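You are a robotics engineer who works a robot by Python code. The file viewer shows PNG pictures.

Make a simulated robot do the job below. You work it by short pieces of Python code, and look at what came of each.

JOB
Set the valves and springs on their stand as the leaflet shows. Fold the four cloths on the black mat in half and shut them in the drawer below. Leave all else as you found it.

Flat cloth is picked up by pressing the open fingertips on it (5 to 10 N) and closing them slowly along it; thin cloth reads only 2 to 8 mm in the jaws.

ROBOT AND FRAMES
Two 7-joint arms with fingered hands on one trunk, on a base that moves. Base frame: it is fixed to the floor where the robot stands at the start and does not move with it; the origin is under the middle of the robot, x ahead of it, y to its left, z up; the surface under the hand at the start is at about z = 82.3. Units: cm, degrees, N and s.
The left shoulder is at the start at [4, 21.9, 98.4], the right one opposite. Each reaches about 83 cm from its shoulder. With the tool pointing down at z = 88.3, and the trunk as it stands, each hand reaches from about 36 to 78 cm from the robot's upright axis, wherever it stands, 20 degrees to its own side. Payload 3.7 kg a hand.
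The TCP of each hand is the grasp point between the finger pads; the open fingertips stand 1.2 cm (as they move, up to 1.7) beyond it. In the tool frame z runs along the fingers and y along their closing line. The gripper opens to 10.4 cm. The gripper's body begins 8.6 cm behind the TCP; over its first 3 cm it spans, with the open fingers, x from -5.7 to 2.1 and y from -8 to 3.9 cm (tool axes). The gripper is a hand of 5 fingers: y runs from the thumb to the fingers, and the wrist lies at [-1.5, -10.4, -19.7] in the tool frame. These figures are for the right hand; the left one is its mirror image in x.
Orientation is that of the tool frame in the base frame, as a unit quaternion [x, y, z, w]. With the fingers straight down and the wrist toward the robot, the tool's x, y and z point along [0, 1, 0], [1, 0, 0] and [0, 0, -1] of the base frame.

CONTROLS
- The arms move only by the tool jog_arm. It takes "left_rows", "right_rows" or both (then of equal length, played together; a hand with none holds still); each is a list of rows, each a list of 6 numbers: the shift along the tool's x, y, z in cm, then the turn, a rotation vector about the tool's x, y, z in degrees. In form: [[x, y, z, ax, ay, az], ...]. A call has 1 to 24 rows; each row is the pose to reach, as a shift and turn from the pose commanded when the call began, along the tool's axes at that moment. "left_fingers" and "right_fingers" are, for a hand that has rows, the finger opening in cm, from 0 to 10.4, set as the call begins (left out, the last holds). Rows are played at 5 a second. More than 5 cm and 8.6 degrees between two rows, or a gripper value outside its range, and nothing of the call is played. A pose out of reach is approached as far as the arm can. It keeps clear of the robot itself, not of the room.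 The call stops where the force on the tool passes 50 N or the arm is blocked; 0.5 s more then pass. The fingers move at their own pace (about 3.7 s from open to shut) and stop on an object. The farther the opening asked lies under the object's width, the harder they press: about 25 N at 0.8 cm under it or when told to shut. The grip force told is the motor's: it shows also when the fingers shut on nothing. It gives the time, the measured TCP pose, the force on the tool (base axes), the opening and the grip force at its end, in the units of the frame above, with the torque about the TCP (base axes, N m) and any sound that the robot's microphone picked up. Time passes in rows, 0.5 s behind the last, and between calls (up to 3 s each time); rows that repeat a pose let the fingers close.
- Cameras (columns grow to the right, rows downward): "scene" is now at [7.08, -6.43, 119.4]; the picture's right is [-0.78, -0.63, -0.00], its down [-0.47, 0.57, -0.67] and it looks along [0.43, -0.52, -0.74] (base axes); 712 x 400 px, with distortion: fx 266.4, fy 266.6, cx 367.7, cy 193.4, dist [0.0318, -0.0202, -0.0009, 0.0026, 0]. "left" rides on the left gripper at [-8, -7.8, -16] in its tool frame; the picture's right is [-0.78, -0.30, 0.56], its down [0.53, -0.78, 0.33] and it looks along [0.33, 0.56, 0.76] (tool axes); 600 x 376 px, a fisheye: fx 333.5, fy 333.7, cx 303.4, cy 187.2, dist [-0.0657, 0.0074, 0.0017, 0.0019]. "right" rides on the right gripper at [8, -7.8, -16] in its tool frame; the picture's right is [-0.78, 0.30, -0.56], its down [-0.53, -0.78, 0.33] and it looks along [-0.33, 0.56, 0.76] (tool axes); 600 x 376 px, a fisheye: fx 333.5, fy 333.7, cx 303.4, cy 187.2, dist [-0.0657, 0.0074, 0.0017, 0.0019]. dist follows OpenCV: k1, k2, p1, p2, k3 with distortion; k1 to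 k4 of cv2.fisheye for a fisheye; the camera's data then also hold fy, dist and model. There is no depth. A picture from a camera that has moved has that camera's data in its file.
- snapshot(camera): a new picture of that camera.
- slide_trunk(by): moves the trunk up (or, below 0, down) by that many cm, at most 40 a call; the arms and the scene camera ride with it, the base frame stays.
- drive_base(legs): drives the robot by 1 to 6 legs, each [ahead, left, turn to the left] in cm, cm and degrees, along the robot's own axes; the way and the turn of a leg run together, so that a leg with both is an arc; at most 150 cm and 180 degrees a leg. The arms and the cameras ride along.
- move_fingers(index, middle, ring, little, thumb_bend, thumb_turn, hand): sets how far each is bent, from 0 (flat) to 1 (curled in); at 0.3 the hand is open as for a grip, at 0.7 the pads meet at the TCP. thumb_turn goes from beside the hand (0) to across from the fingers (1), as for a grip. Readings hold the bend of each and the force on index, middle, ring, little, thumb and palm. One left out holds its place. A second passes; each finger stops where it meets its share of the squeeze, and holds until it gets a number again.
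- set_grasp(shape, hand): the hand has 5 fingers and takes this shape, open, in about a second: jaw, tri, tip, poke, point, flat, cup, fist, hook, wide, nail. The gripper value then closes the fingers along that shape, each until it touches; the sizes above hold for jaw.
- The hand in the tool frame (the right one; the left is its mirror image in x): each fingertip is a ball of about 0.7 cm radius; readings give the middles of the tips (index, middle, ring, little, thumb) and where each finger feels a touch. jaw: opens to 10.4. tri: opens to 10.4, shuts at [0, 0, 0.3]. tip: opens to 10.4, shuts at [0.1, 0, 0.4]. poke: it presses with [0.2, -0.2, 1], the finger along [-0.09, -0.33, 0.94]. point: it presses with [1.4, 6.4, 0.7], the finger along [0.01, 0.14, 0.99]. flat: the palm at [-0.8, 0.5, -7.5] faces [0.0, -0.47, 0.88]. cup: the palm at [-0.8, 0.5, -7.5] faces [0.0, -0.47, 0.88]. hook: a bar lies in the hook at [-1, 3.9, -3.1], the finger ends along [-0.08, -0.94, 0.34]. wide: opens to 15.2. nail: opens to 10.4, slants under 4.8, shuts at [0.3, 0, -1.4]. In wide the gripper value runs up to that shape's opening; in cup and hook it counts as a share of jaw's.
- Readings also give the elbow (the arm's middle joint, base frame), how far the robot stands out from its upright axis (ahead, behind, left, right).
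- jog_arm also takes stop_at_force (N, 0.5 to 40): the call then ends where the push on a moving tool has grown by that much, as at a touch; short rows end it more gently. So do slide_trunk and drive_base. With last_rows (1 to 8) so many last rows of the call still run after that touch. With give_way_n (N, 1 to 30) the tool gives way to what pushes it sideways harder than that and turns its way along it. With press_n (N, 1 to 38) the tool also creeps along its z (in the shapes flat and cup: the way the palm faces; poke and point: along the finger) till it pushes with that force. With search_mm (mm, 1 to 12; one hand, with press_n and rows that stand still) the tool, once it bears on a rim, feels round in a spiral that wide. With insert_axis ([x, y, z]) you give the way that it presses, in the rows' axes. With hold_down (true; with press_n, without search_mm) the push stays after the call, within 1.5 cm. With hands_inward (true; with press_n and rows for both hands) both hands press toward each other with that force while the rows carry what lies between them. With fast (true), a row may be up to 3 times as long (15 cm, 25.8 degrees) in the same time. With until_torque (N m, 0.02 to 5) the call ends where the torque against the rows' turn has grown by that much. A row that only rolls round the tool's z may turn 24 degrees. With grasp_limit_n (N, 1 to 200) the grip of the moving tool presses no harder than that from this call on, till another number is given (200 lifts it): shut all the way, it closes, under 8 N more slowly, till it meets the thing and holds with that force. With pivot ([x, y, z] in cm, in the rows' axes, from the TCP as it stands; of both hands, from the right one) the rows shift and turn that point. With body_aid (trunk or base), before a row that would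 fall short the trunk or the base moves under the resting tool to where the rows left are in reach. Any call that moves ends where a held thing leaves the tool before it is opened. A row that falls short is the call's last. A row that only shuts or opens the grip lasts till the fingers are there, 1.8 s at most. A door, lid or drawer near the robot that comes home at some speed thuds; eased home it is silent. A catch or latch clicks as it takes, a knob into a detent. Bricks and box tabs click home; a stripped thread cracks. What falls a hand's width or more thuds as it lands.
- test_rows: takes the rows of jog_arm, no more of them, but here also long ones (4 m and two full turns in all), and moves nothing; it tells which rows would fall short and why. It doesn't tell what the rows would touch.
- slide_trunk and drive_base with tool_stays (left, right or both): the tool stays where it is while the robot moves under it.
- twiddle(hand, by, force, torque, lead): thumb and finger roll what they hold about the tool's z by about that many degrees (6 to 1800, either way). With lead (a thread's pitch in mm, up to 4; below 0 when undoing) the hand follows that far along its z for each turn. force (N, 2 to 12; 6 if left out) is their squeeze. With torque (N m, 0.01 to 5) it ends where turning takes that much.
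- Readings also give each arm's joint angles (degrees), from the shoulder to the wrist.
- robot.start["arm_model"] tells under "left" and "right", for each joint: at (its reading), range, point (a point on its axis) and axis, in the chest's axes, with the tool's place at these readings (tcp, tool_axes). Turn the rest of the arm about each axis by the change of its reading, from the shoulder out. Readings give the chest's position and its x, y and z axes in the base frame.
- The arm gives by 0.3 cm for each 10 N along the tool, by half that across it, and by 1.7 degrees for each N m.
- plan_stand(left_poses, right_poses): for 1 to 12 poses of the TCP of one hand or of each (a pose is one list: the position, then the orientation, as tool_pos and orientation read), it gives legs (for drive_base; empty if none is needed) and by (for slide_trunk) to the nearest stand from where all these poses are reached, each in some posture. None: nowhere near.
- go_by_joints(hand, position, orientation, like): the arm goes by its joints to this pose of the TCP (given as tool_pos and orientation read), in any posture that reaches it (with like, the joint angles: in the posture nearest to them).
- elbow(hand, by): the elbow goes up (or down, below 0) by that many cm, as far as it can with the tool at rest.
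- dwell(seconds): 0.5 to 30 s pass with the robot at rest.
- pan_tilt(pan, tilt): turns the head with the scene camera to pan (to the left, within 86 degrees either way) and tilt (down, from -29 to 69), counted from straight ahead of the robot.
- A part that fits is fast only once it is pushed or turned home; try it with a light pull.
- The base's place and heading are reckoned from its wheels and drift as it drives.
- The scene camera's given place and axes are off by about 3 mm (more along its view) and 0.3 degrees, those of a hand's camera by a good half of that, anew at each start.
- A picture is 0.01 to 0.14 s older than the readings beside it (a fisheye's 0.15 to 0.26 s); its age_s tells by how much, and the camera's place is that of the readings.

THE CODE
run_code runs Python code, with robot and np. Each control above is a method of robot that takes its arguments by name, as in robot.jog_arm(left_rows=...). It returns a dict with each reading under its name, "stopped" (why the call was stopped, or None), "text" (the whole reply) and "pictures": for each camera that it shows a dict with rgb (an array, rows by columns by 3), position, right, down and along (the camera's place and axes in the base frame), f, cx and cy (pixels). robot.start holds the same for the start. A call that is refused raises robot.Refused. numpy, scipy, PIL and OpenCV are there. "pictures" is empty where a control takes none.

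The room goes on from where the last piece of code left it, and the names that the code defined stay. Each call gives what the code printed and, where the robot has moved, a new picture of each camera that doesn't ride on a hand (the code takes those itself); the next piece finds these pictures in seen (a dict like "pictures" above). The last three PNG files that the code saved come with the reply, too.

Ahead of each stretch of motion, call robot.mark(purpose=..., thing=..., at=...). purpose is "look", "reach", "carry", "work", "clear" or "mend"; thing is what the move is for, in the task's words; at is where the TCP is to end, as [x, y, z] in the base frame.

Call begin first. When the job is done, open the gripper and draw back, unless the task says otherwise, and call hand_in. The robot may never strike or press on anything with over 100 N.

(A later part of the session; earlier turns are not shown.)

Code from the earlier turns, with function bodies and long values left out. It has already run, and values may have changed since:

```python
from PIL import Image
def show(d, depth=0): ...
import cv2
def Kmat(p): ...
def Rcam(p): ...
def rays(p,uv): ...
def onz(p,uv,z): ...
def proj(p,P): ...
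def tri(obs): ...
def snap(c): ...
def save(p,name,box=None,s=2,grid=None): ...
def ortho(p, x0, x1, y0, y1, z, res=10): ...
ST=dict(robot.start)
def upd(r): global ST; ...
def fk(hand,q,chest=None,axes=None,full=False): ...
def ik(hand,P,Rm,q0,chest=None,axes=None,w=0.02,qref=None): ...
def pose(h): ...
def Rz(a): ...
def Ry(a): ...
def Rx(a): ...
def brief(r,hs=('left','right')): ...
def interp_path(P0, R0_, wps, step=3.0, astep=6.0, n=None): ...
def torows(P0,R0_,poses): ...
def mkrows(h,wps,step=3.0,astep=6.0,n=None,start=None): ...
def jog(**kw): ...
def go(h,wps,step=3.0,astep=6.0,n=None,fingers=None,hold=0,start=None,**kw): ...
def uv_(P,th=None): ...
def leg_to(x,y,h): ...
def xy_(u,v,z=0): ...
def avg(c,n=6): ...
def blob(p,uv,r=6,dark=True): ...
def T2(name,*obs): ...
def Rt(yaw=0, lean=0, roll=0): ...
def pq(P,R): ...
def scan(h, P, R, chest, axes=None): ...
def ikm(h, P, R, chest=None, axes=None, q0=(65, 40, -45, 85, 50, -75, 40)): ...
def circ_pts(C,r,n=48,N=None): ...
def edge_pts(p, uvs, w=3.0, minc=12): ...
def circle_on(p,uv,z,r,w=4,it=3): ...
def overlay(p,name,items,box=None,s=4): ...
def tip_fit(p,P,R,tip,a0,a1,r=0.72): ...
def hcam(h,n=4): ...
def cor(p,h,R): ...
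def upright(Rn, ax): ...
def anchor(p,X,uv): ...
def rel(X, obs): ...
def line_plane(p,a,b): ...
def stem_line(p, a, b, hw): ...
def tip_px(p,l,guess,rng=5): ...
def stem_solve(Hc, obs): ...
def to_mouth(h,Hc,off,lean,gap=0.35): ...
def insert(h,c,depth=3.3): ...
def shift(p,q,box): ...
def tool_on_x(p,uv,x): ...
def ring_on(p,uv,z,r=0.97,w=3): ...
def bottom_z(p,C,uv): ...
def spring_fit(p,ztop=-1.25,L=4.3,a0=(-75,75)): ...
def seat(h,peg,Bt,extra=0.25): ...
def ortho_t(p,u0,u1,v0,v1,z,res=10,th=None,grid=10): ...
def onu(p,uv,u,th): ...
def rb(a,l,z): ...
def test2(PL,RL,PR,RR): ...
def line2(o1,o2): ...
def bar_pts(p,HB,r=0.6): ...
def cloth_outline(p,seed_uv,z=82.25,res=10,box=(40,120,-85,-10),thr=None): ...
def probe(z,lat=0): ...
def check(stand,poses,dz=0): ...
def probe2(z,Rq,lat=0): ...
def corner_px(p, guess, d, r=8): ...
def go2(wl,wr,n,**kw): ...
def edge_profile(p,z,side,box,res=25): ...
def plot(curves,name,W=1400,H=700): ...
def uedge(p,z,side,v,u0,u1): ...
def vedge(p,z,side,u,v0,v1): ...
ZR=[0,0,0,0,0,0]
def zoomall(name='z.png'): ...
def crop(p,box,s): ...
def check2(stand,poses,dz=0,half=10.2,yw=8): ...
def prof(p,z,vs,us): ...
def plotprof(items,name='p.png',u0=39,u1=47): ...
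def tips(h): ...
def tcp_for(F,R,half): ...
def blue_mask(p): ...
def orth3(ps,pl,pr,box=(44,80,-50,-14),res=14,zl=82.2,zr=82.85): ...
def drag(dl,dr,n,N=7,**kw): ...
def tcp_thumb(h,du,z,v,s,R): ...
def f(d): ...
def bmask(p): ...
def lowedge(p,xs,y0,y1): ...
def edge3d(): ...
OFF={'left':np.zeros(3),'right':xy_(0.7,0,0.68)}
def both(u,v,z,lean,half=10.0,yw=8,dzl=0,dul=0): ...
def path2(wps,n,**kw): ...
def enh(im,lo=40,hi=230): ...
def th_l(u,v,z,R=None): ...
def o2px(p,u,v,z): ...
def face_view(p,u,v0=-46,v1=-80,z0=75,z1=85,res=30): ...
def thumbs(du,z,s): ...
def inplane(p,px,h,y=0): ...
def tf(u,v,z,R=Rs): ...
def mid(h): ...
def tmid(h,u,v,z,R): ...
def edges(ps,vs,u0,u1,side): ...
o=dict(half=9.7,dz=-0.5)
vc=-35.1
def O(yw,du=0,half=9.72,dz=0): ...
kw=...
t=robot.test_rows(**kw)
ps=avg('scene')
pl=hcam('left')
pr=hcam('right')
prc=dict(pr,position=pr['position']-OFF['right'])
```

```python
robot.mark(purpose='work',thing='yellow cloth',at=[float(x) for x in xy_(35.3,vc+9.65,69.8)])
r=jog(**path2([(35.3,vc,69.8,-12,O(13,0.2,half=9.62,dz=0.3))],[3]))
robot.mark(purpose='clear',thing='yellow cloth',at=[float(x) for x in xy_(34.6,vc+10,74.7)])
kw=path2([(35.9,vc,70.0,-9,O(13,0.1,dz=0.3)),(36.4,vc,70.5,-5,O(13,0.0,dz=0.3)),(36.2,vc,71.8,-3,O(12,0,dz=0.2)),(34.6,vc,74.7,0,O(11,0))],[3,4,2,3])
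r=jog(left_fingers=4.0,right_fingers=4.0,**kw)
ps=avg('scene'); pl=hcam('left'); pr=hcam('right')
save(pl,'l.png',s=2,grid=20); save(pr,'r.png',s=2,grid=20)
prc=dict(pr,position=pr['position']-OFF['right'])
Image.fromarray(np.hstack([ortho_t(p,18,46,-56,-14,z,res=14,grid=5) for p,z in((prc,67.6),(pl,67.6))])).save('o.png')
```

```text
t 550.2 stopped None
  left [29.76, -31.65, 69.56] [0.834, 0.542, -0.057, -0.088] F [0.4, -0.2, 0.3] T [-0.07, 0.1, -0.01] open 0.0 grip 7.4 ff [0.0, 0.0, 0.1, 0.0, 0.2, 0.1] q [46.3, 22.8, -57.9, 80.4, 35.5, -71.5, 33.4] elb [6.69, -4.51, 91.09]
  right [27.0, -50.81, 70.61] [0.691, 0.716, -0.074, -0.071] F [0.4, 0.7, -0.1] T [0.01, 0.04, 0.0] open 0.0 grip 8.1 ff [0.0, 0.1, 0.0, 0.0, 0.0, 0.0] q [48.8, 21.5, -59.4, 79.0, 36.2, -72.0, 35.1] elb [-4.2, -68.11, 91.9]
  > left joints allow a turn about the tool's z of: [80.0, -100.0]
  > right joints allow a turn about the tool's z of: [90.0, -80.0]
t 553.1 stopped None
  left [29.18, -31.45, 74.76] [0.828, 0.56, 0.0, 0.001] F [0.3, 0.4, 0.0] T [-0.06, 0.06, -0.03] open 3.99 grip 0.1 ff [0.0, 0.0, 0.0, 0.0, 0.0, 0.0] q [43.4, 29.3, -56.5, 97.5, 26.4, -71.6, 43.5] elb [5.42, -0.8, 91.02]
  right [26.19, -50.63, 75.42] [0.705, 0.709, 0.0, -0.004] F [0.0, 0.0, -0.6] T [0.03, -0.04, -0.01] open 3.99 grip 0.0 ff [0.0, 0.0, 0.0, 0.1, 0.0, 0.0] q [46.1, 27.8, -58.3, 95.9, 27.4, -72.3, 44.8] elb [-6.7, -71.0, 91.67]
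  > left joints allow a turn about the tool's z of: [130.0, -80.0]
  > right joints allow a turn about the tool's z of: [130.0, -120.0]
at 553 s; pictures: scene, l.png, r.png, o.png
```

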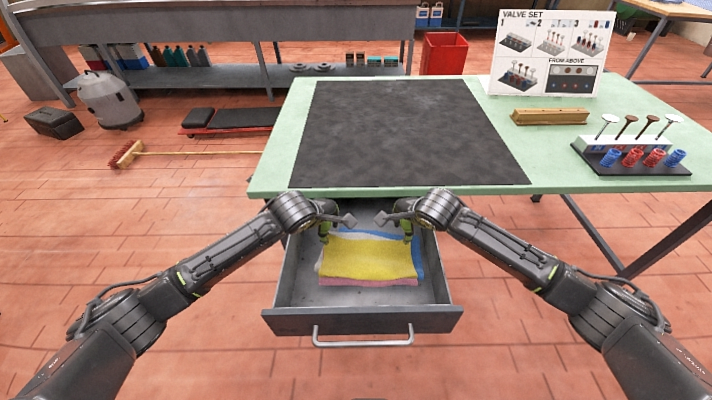

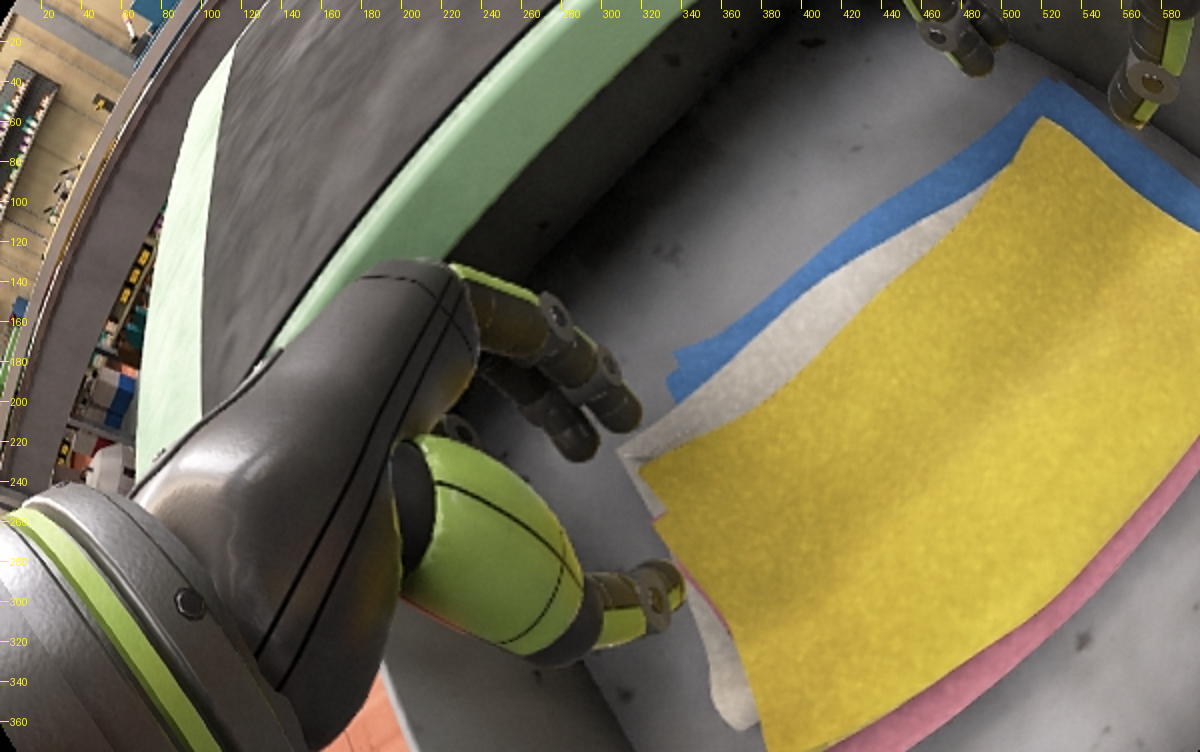

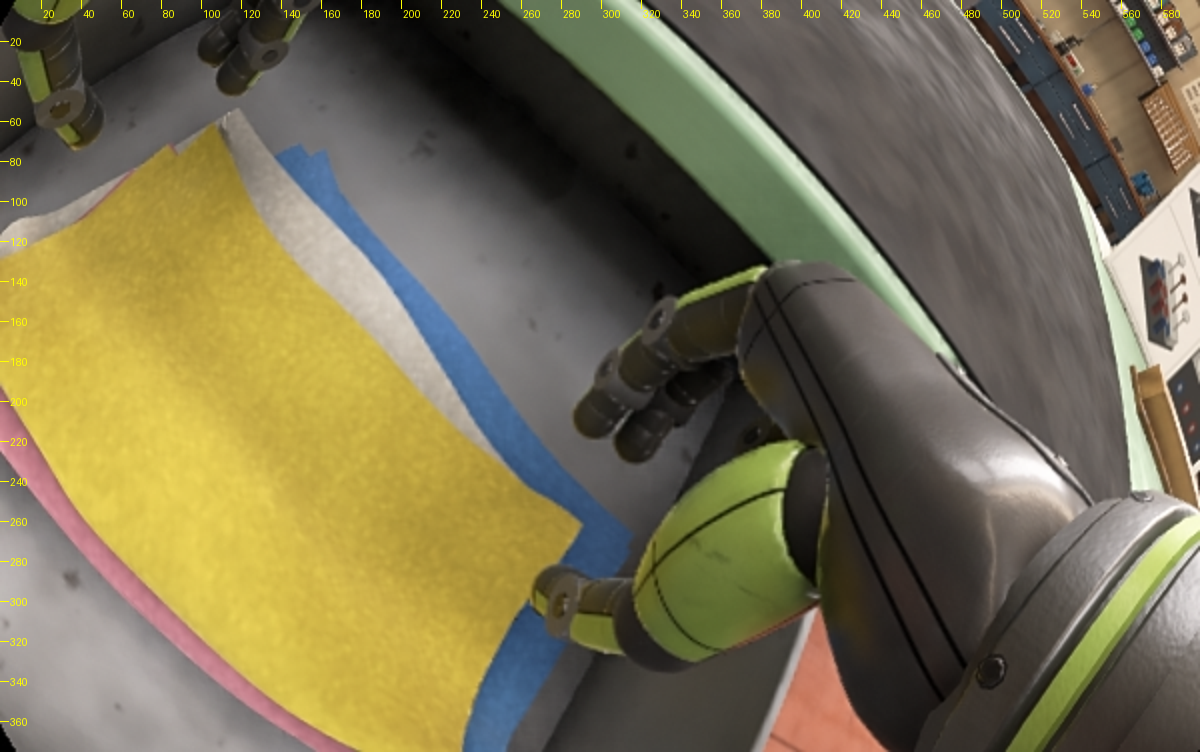

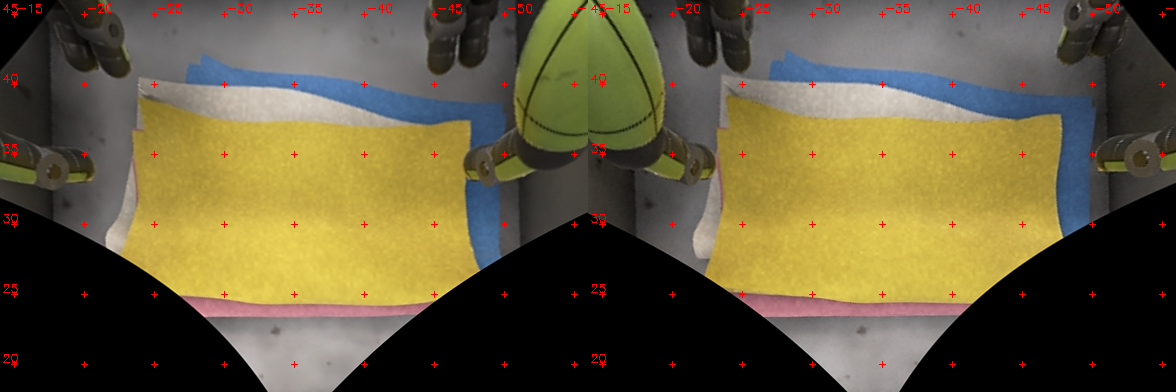

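```python
ps=avg('scene',8)
Image.fromarray(np.vstack([ortho_t(ps,4,18,-58,-10,71.55,res=25,grid=2),ortho_t(ps,4,18,-58,-10,78.5,res=25,grid=2)])).save('o.png')
chest_now=np.array(ST['chest position']); bn=uv_(np.r_[ST['robot x, y, heading'][:2],0])[:2]; print(chest_now,bn)
for lean,yaw,v in((42,0,-29),(35,0,-29),(42,0,-31)):
    R=Rt(yaw,lean); B=xy_(8.7,v,71.55)
    wps=[(xy_(32,-25,81),Rt(-13,8)),(xy_(22,-26,85),Rt(-20,25)),(xy_(10,-27,82.6),Rt(-20,lean)),(xy_(7.3,v+1,78),Rt(-10,lean)),(B-R@[0,0,2.8],R),(B,R)]
    rows=mkrows('left',wps,n=[2,3,3,2,2,2])
    t=robot.test_rows(left_rows=rows); print(lean,yaw,v,t['text'][:400]); print()
```

```text
[-24.98 -31.73 110.9 ] [-18.97 -36.08]
42 0 -29 left hand would fall short: row 6, 7, 8, 9, 10 (row 6: joint 4 at its end (1 is at the shoulder); short by 1.6 cm and 2.0 degrees; another posture of the arm reaches the last pose; with body_aid the robot looks for a place from which the rows are in reach)
left fingertips at the last pose, as now bent (base frame): [[5.1, -31.5, 73.1], [5.5, -29.7, 73.1], [-0.6, -27.0, 75.2], [-0.9, -25.7, 75.7], 

35 0 -29 left hand would fall short: row 6, 7, 8, 9, 10, 11 (row 6: joint 4 at its end (1 is at the shoulder); short by 1.7 cm and 1.0 degrees; another posture of the arm reaches the last pose; with body_aid the robot looks for a place from which the rows are in reach)
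left fingertips at the last pose, as now bent (base frame): [[5.3, -31.5, 72.8], [5.6, -29.8, 72.8], [-0.1, -27.0, 75.7], [-0.4, -25.8, 76.

42 0 -31 left hand would fall short: row 6, 7, 8, 9, 10 (row 6: joint 4 at its end (1 is at the shoulder); short by 1.6 cm and 2.0 degrees; another posture of the arm reaches the last pose; with body_aid the robot looks for a place from which the rows are in reach)
left fingertips at the last pose, as now bent (base frame): [[4.8, -33.5, 73.1], [5.1, -31.7, 73.1], [-1.0, -28.9, 75.2], [-1.3, -27.6, 75.7],
at 553 s; pictures: scene, o.png
```

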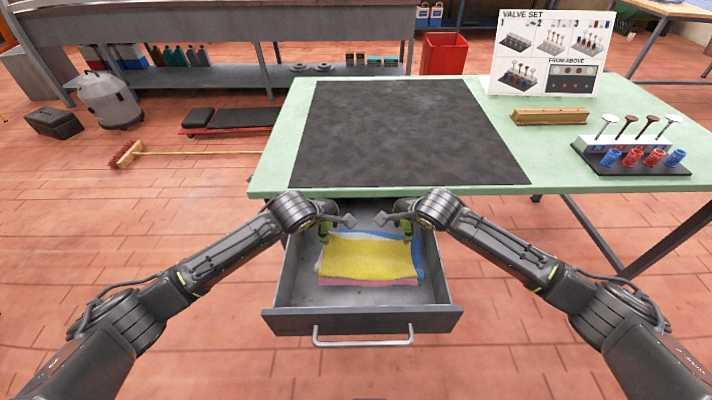

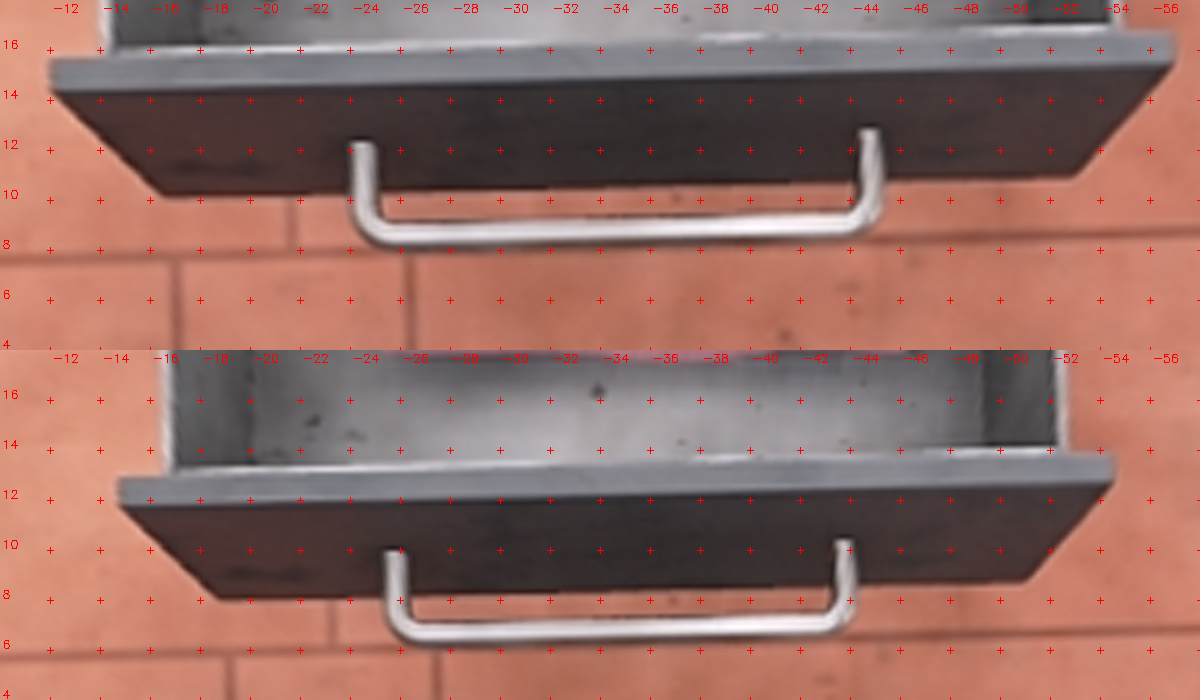

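```python
robot.mark(purpose='clear',thing='yellow cloth',at=[float(x) for x in pose('left')[0]+[0,0,9]])
r=upd(robot.slide_trunk(by=9)); brief(r)
ps=avg('scene',8); ps_stack=ps
Image.fromarray(ortho_t(ps,12,46,-58,-12,67.3,res=20,grid=5)).save('o.png')
for lean,yaw,v in((42,0,-30),(35,0,-30)):
    R=Rt(yaw,lean); B=xy_(8.7,v,71.55)
    wps=[(xy_(24,-26,83.5),Rt(-13,14)),(xy_(12,-27.5,82.6),Rt(-14,lean-8)),(xy_(7.6,v+1,78.5),Rt(-7,lean)),(B-R@[0,0,2.8],R),(B,R),(B+xy_(33,0.8,0),R)]
    rows=mkrows('left',wps,n=[3,4,2,2,2,8])
    t=robot.test_rows(left_rows=rows); print(lean,yaw,v,t['text'][:300]); print()
```

```text
t 554.7 stopped None
  left [29.14, -31.48, 83.68] [0.829, 0.56, -0.001, -0.001] F [0.2, 0.5, 0.0] T [-0.06, 0.03, -0.02] open 3.99 grip 0.0 ff [0.0, 0.0, 0.0, 0.0, 0.0, 0.0] q [43.7, 29.4, -57.1, 97.4, 26.5, -71.5, 43.8] elb [5.42, -0.8, 100.21]
  right [26.16, -50.62, 84.36] [0.705, 0.709, 0.0, -0.004] F [0.2, 0.2, -0.2] T [0.0, 0.02, -0.03] open 3.99 grip 0.0 ff [0.0, 0.1, 0.0, 0.0, 0.0, 0.0] q [46.1, 28.0, -58.7, 95.9, 27.5, -72.0, 45.2] elb [-6.7, -71.08, 100.79]
42 0 -30 every row is in reach
left fingertips at the last pose, as now bent (base frame): [[37.6, -37.8, 73.2], [37.9, -36.1, 73.2], [31.8, -33.3, 75.3], [31.5, -32.0, 75.7], [33.7, -36.2, 69.6]]

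35 0 -30 every row is in reach
left fingertips at the last pose, as now bent (base frame): [[37.7, -37.9, 72.9], [38.1, -36.1, 72.9], [32.3, -33.4, 75.8], [32.0, -32.1, 76.3], [33.4, -36.1, 69.8]]
at 555 s; pictures: scene, o.png
```

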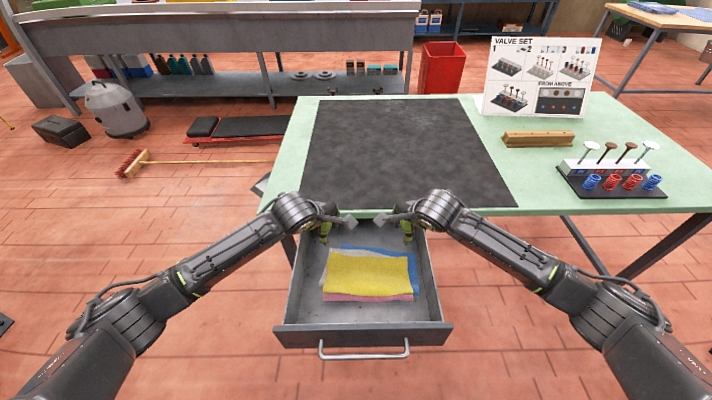

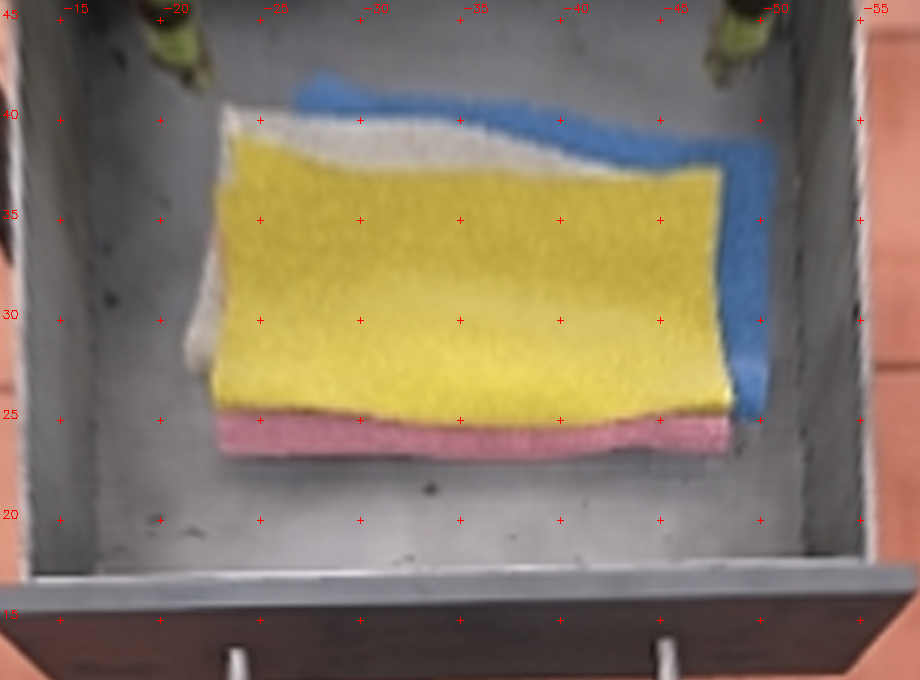

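```python
RH=Rt(1,42); B=xy_(8.65,-30,71.55)
wl=[(xy_(24,-26,83.5),Rt(-13,14)),(xy_(12,-27.5,82.8),Rt(-14,34)),(xy_(7.6,-29,78.5),Rt(-7,42)),(B-RH@[0,0,2.8],RH)]
Pr,Rr=pose('right')
wr=[(xy_(33,-48,86),Rt(11,2)),(xy_(31,-52.5,88),Rt(12,5)),(xy_(30.3,-54.5,88.6),Rt(12,6)),(xy_(30,-56,89),Rt(12,7))]
robot.mark(purpose='reach',thing='drawer',at=[float(x) for x in B])
kw=dict(left_rows=mkrows('left',wl,n=[4,5,3,3]),right_rows=mkrows('right',wr,n=[4,5,3,3]))
t=robot.test_rows(**kw); print(t['text'][:120])
r=jog(left_fingers=3.2,**kw)
print(uv_(pose('left')[0]),tips('left'))
pl=hcam('left'); ps=avg('scene')
im=pl['rgb'].copy()
for v in np.arange(-26,-44,-2.):
    q=proj(pl,xy_(8.8+(-34.7-v)*0.0235,v,71.55))[0]; cv2.circle(im,(int(round(q[0])),int(round(q[1]))),2,(255,0,0),-1)
save(im,'l.png',s=2)
```

```text
every row is in reach
left fingertips at the last pose, as now bent (base frame): [[3.1, -32.1, 75.2], [3.4, -30.3, 75.2
t 558.9 stopped None
  left [1.0, -30.85, 73.66] [0.714, 0.6, 0.234, 0.275] F [0.5, 0.3, 0.3] T [-0.02, 0.09, -0.04] open 3.18 grip 0.1 ff [0.1, 0.0, 0.0, 0.0, 0.0, 0.0] q [-12.3, 25.6, -73.5, 102.2, -87.9, -74.9, 103.3] elb [-20.7, 1.89, 91.09]
  right [18.81, -60.73, 89.13] [0.698, 0.713, 0.044, 0.045] F [0.1, 0.1, -0.5] T [0.01, -0.03, -0.01] open 3.99 grip 0.1 ff [0.0, 0.0, 0.0, 0.0, 0.0, 0.0] q [37.1, 53.3, -50.5, 118.4, 31.2, -64.6, 45.6] elb [-16.91, -80.48, 104.61]
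  > left joints allow a turn about the tool's z of: [280.0, -60.0]
  > right joints allow a turn about the tool's z of: [60.0, -210.0]
[  6.82 -30.1   73.66] (array([  8.75, -30.02,  74.95]), array([  5.34, -30.06,  71.82]))
at 559 s; pictures: scene, l.png
```

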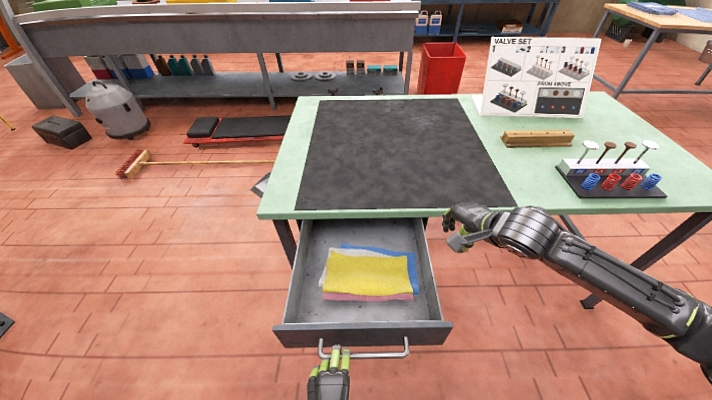

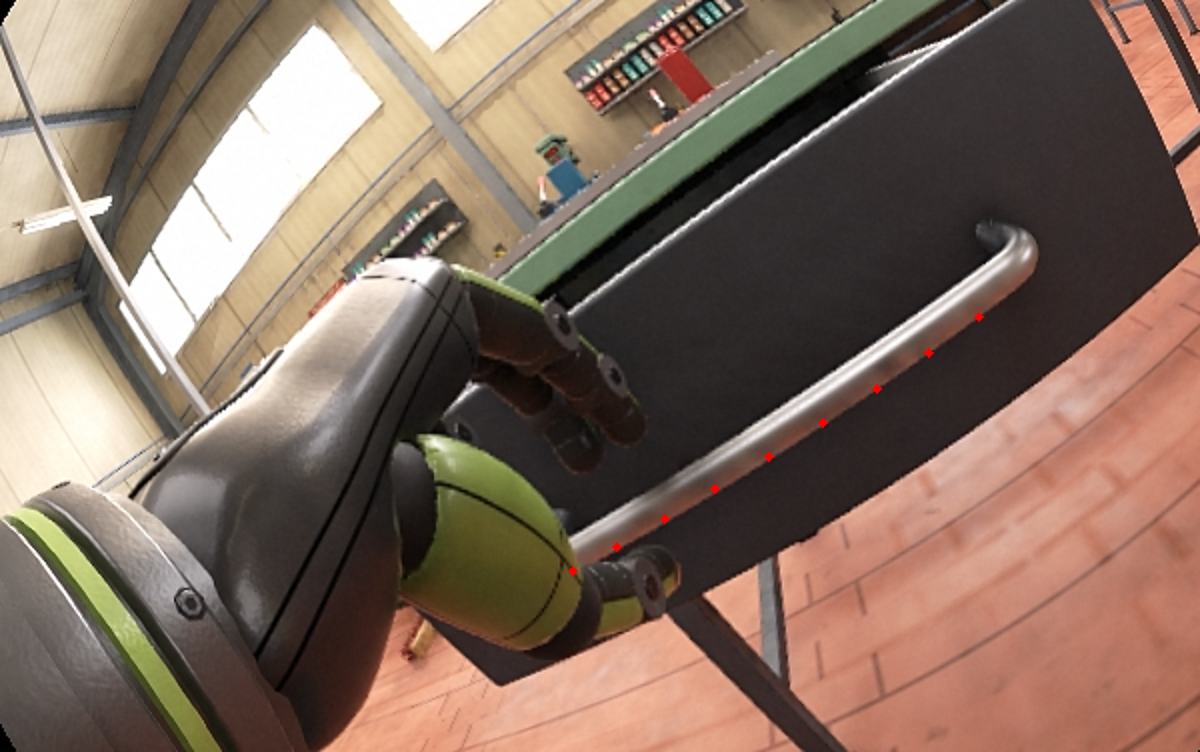

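```python
B=xy_(8.6,-30,72.05)
robot.mark(purpose='reach',thing='drawer',at=[float(x) for x in B])
r=go('left',[(B,RH)],n=[3])
r=jog(left_rows=[ZR]*7,left_fingers=0,grasp_limit_n=20)
print(uv_(pose('left')[0]),tips('left'))
if 0.3<ST['left_opening']<2.0:
    P,R=pose('left'); d=R.T@xy_(1,0.0227,0)
    s=np.cumsum([0.5,1.0,1.5]+[2.0]*11+[1.7,1.4,1.0,0.7]); print(s[-1])
    robot.mark(purpose='work',thing='drawer',at=[float(x) for x in P+xy_(32.9,0.75,0)])
    r=jog(left_rows=[[round(float(x),3) for x in np.r_[d*k,0,0,0]] for k in s],give_way_n=6)
    print(uv_(pose('left')[0]))
pl=hcam('left'); save(pl,'l.png',s=1.5)
```

```text
t 559.8 stopped None
  left [2.83, -30.99, 72.04] [0.716, 0.601, 0.228, 0.274] F [0.2, 0.0, 0.1] T [-0.01, 0.05, -0.01] open 3.18 grip 0.0 ff [0.0, 0.0, 0.1, 0.0, 0.0, 0.0] q [-10.3, 24.8, -72.2, 98.7, -86.1, -72.8, 105.6] elb [-19.7, 1.4, 90.71]
  > left joints allow a turn about the tool's z of: [280.0, -70.0]
t 563.4 stopped None
  left [2.82, -31.04, 71.99] [0.716, 0.601, 0.228, 0.273] F [1.4, -1.5, 0.2] T [-0.01, 0.06, -0.04] open 0.87 grip 19.9 ff [8.0, 8.5, 0.1, 0.1, 17.8, 0.0] q [-10.2, 24.8, -72.2, 98.6, -86.1, -72.7, 105.7] elb [-19.7, 1.28, 90.69]
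  > left_mean force: [0.79, -0.18, 0.23]
  > left_touch: [[-0.86, 0.76, 0.29], [0.93, 0.75, 0.33], -, -, [-0.03, -0.37, 0.2]]
  > right_mean force: [-0.08, 0.07, -0.59]
  > left joints allow a turn about the tool's z of: [280.0, -70.0]
[  8.64 -29.95  71.99] (array([  9.77, -29.96,  72.45]), array([  8.09, -29.99,  71.25]))
29.799999999999997
t 567.4 stopped None
  left [32.22, -36.01, 71.94] [0.717, 0.6, 0.227, 0.273] F [-2.7, 0.2, -2.7] T [-0.04, 0.03, -0.06] open 0.78 grip 19.9 ff [6.9, 7.7, 0.0, 0.0, 20.9, 0.0] q [21.3, 11.2, -56.7, 66.3, -67.8, -44.7, 105.7] elb [-4.19, -8.69, 91.09]
  > left_touch: [[-0.9, 0.6, 0.3], [0.83, 0.6, 0.28], -, -, [-0.07, -0.67, 0.18]]
  > left joints allow a turn about the tool's z of: [320.0, -50.0]
[ 38.45 -29.27  71.94]
at 567 s; pictures: scene, l.png
```

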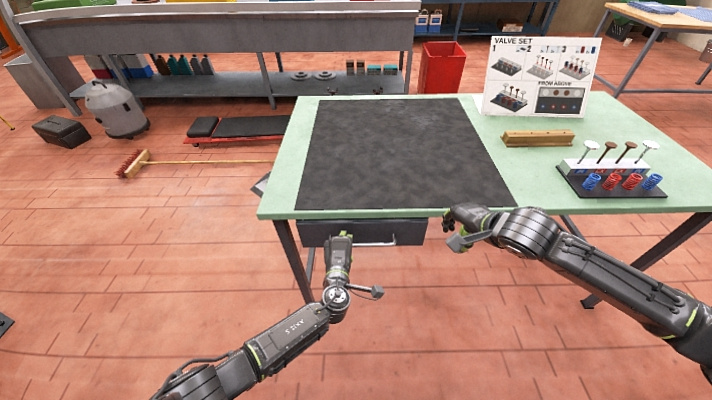

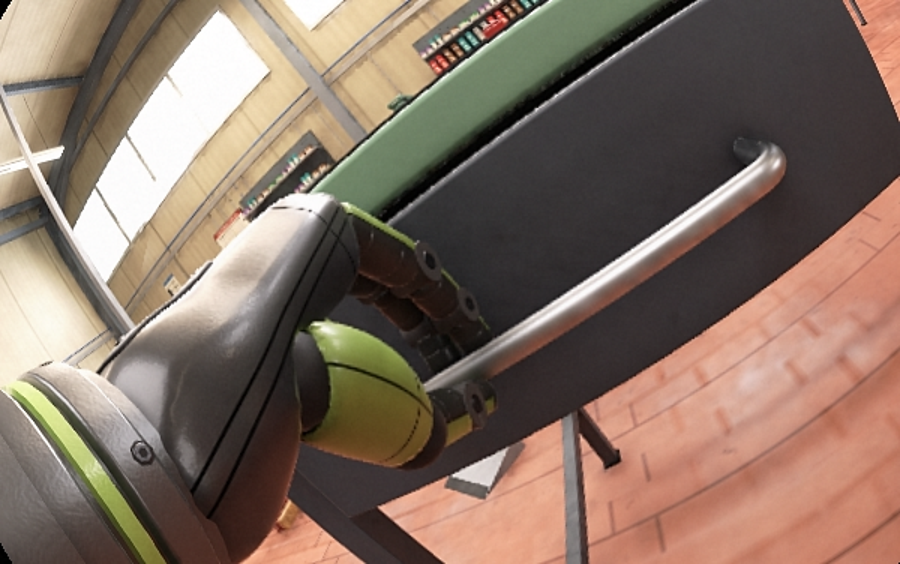

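```python
P,R=pose('left'); d=R.T@xy_(1,0.0227,-0.04)
robot.mark(purpose='work',thing='drawer',at=[float(x) for x in P+xy_(3.1,0.07,-0.1)])
s=np.cumsum([0.5]*4+[0.3]*3+[0.2]*8)
r=jog(left_rows=[[round(float(x),3) for x in np.r_[d*k,0,0,0]] for k in s],stop_at_force=7)
print(uv_(pose('left')[0]),tips('left'))
pl=hcam('left'); save(pl,'l.png',s=1.5); pr=hcam('right'); save(pr,'r.png',s=1.5)
```

```text
t 569.6 stopped stopped in row 8 (left hand): the force on the tool changed by as much as was asked; the commanded pose now lies on the row's line, as far along as the tool got
  left [34.68, -36.44, 71.94] [0.717, 0.6, 0.228, 0.273] F [-2.9, -0.4, -0.4] T [-0.02, 0.06, -0.03] open 0.78 grip 20.0 ff [7.4, 8.6, 0.0, 0.0, 19.9, 0.0] q [24.8, 9.0, -56.3, 59.9, -68.8, -42.1, 108.4] elb [-2.58, -10.3, 91.81]
  > left_touch: [[-0.72, 0.63, 0.34], [0.81, 0.63, 0.35], -, -, [-0.05, -0.58, 0.27]]
  > left joints allow a turn about the tool's z of: [330.0, -50.0]
  > heard: click
  > stopped in row 8 (left hand): the force on the tool changed by as much as was asked; the commanded pose now lies on the row's line, as far along as the tool got
[ 40.94 -29.22  71.94] (array([ 41.85, -29.26,  72.38]), array([ 40.25, -29.31,  70.9 ]))
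at 570 s; pictures: scene, l.png, r.png
```

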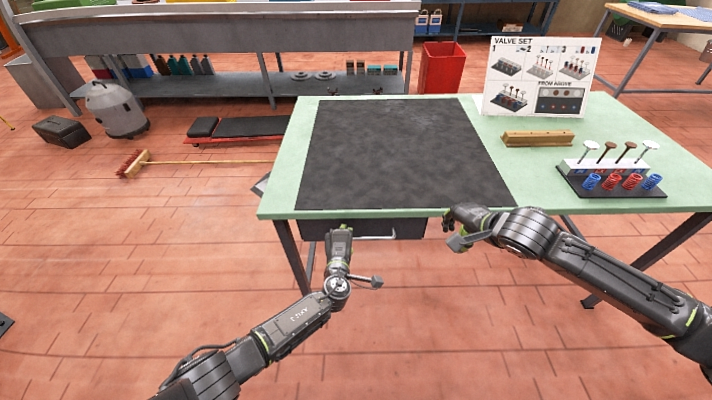

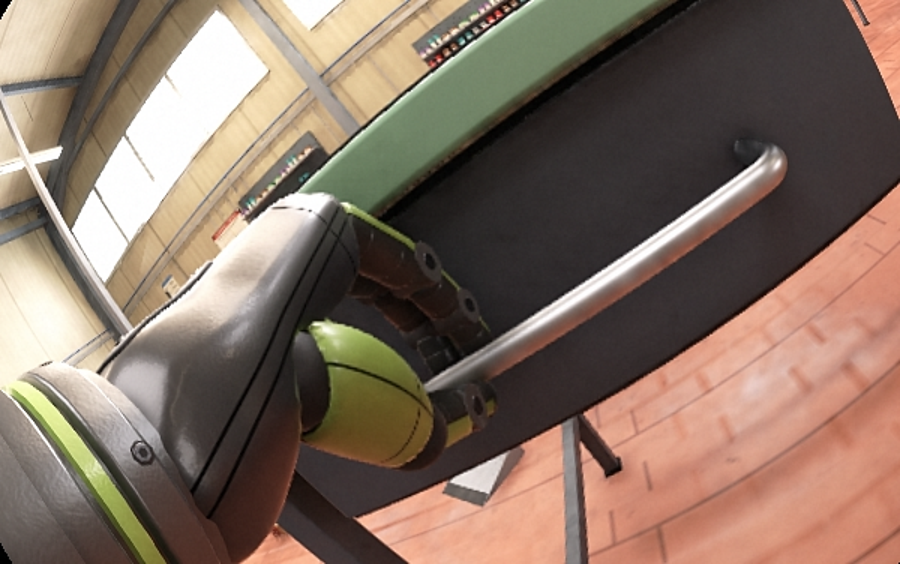

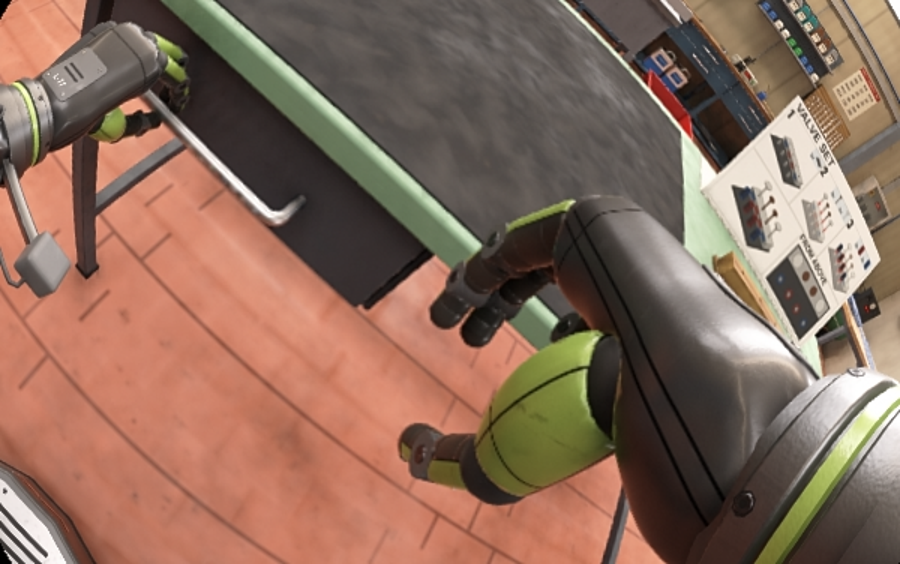

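```python
P,R=pose('left'); d=R.T@xy_(1,0.0227,0)
robot.mark(purpose='work',thing='drawer',at=[float(x) for x in P+xy_(0.4,0,0)])
s=np.cumsum([0.15]*8)
r=jog(left_rows=[[round(float(x),3) for x in np.r_[d*k,0,0,0]] for k in s],stop_at_force=11)
print(uv_(pose('left')[0]),tips('left'))
pr2=hcam('right'); 
a=np.array(Image.fromarray(pr['rgb']).crop((160,110,310,230)).resize((750,600),Image.BICUBIC)); b=np.array(Image.fromarray(pr2['rgb']).crop((160,110,310,230)).resize((750,600),Image.BICUBIC))
Image.fromarray(np.hstack([enh(a,10,170),enh(b,10,170)])).save('r.png')
```

```text
t 571.9 stopped stopped in row 8 (left hand): the force on the tool changed by as much as was asked; the commanded pose now lies on the row's line, as far along as the tool got
  left [35.19, -36.39, 70.95] [0.717, 0.602, 0.227, 0.268] F [-3.4, -0.3, -3.8] T [-0.03, -0.01, -0.02] open 0.63 grip 19.7 ff [5.1, 3.2, 0.1, 0.0, 15.9, 0.0] q [25.8, 7.7, -56.5, 56.1, -70.2, -41.5, 110.7] elb [-2.19, -10.99, 91.91]
  > left_touch: [[-0.81, 0.72, -0.47], [0.94, 0.51, -0.41], -, -, [-0.13, -0.35, -0.61]]
  > left joints allow a turn about the tool's z of: [220.0, -50.0]
  > stopped in row 8 (left hand): the force on the tool changed by as much as was asked; the commanded pose now lies on the row's line, as far along as the tool got
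[ 41.44 -29.08  70.95] (array([ 42.08, -29.01,  71.2 ]), array([ 41.22, -29.15,  70.63]))
at 572 s; pictures: scene, r.png
```

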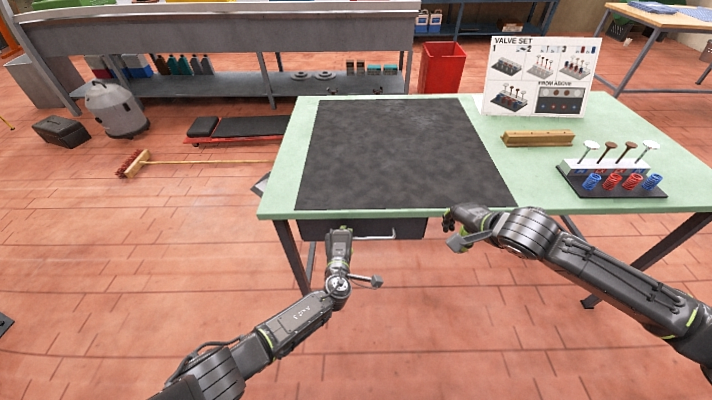

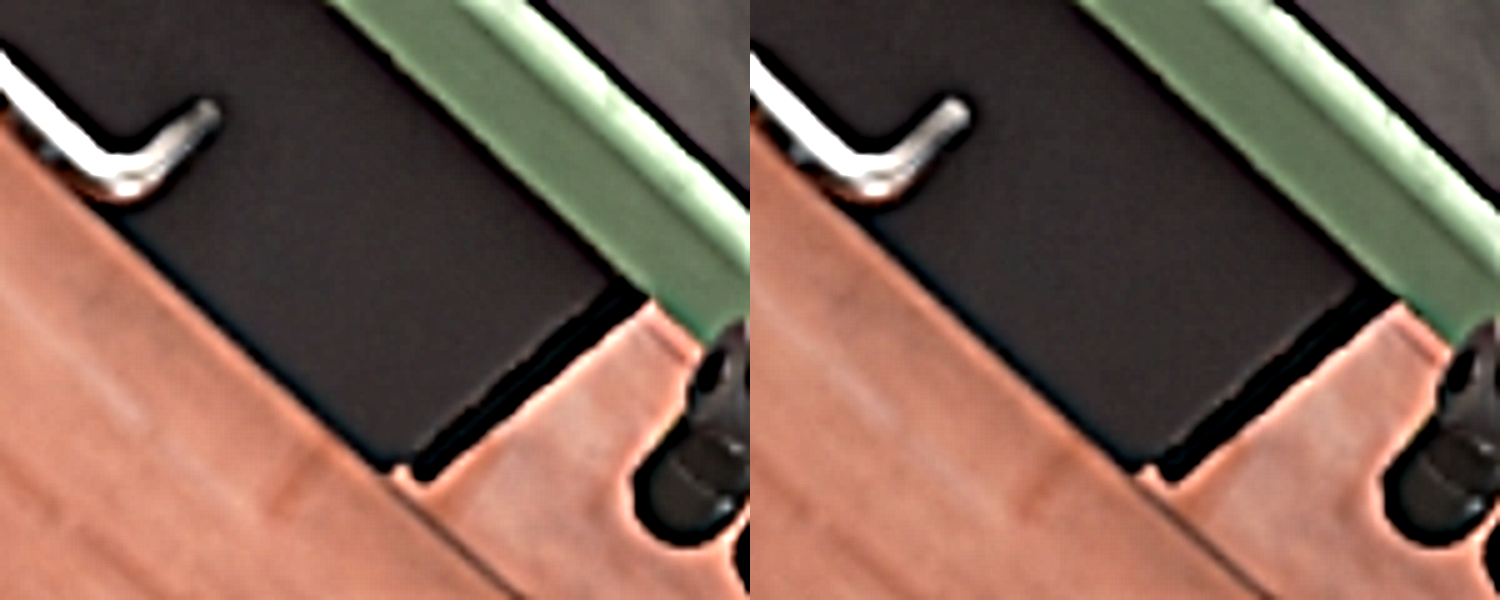

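```python
P,R=pose('left')
E=xy_(24,-18,88)
robot.mark(purpose='clear',thing='drawer',at=[float(x) for x in E])
rows=[ZR]*3+[[0,0.05*k,-0.7*k,0,0,0] for k in(1,2,3,4)]+[[0,-0.3,-4.2,0,0,0]]
r=jog(left_rows=rows,left_fingers=2.8)
wl=[(xy_(32,-26,77),Rt(-3,34)),(xy_(27,-21.5,83),Rt(-8,20)),(E,Rt(-12,8))]
kw=dict(left_rows=mkrows('left',wl,n=[3,3,3]),right_rows=mkrows('right',[(xy_(24.7,-54.5,88.7),Rt(12,8))],n=[9]))
t=robot.test_rows(**kw); print(t['text'][:100])
r=jog(left_fingers=8,right_fingers=8,**kw)
ps=avg('scene',10); pl=hcam('left'); pr2=hcam('right')
save(ps,'s.png',s=2); save(ps,'o.png',box=(470,25,690,210),s=6); save(pl,'l.png',s=1.5)
```

```text
t 575.8 stopped None
  left [32.36, -35.91, 74.38] [0.716, 0.602, 0.229, 0.268] F [0.2, 0.2, 0.0] T [-0.03, 0.03, -0.02] open 2.85 grip 0.0 ff [0.1, 0.1, 0.0, 0.0, 0.0, 0.1] q [20.4, 12.3, -54.1, 72.6, -62.7, -45.0, 97.4] elb [-4.51, -8.01, 91.01]
  > left joints allow a turn about the tool's z of: [330.0, -50.0]
every row is in reach
left fingertips at the last pose, as now bent (base frame): [[21.8, -23.9, 87.
t 578.8 stopped None
  left [20.17, -22.17, 87.9] [0.832, 0.55, 0.037, 0.061] F [0.2, 0.2, 0.1] T [-0.02, 0.05, -0.01] open 7.98 grip 0.0 ff [0.0, 0.1, 0.0, 0.0, 0.1, 0.1] q [28.3, 54.3, -50.6, 129.5, 21.1, -67.8, 53.1] elb [-2.3, 11.61, 103.19]
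  right [13.88, -58.13, 88.77] [0.698, 0.713, 0.049, 0.047] F [0.1, 0.1, -0.3] T [0.0, 0.01, -0.02] open 8.07 grip 0.1 ff [0.1, 0.0, 0.0, 0.0, 0.0, 0.0] q [30.4, 56.1, -50.6, 129.5, 23.9, -67.9, 53.1] elb [-19.5, -80.98, 104.28]
  > left joints allow a turn about the tool's z of: [230.0, -80.0]
  > right joints allow a turn about the tool's z of: [50.0, -230.0]
at 579 s; pictures: scene, s.png, o.png, l.png
```

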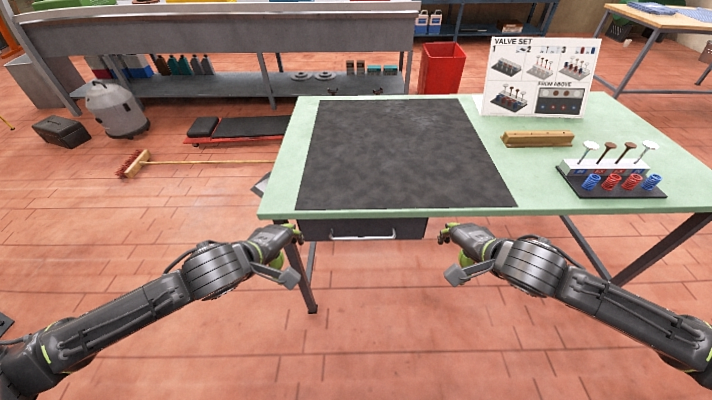

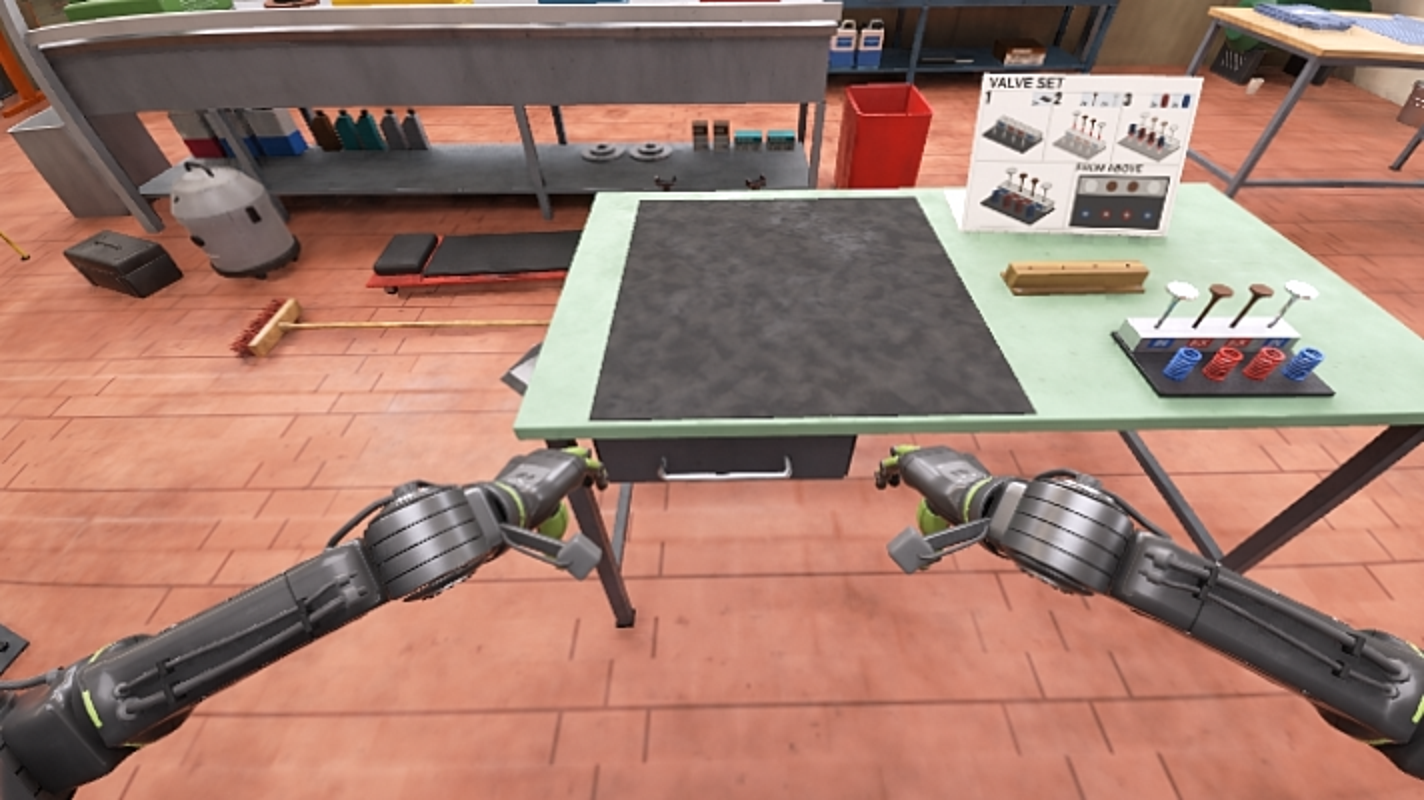

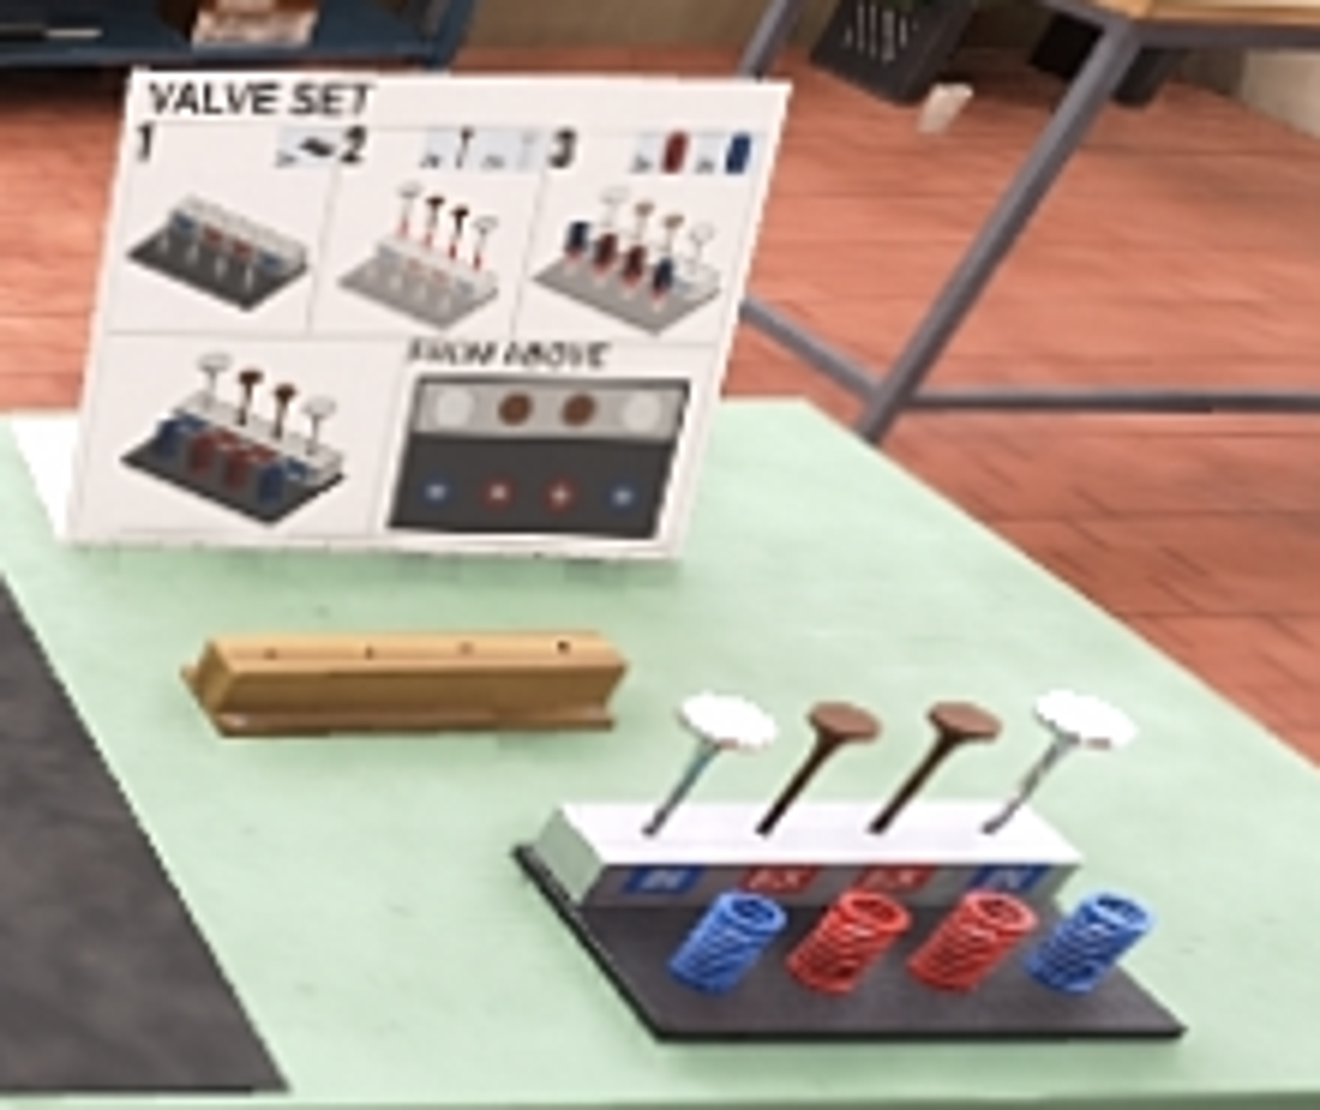

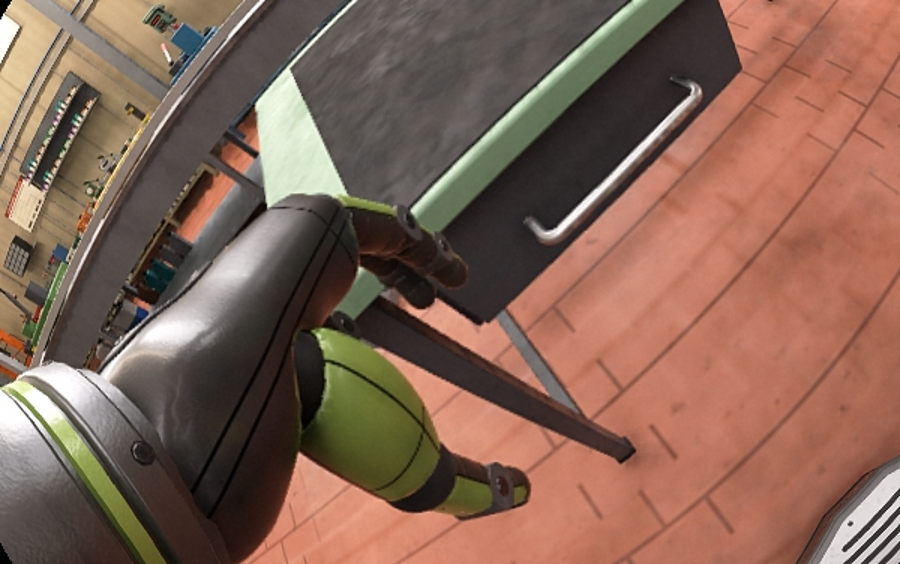

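Request:
hand_in()

```text
Handed in.
```

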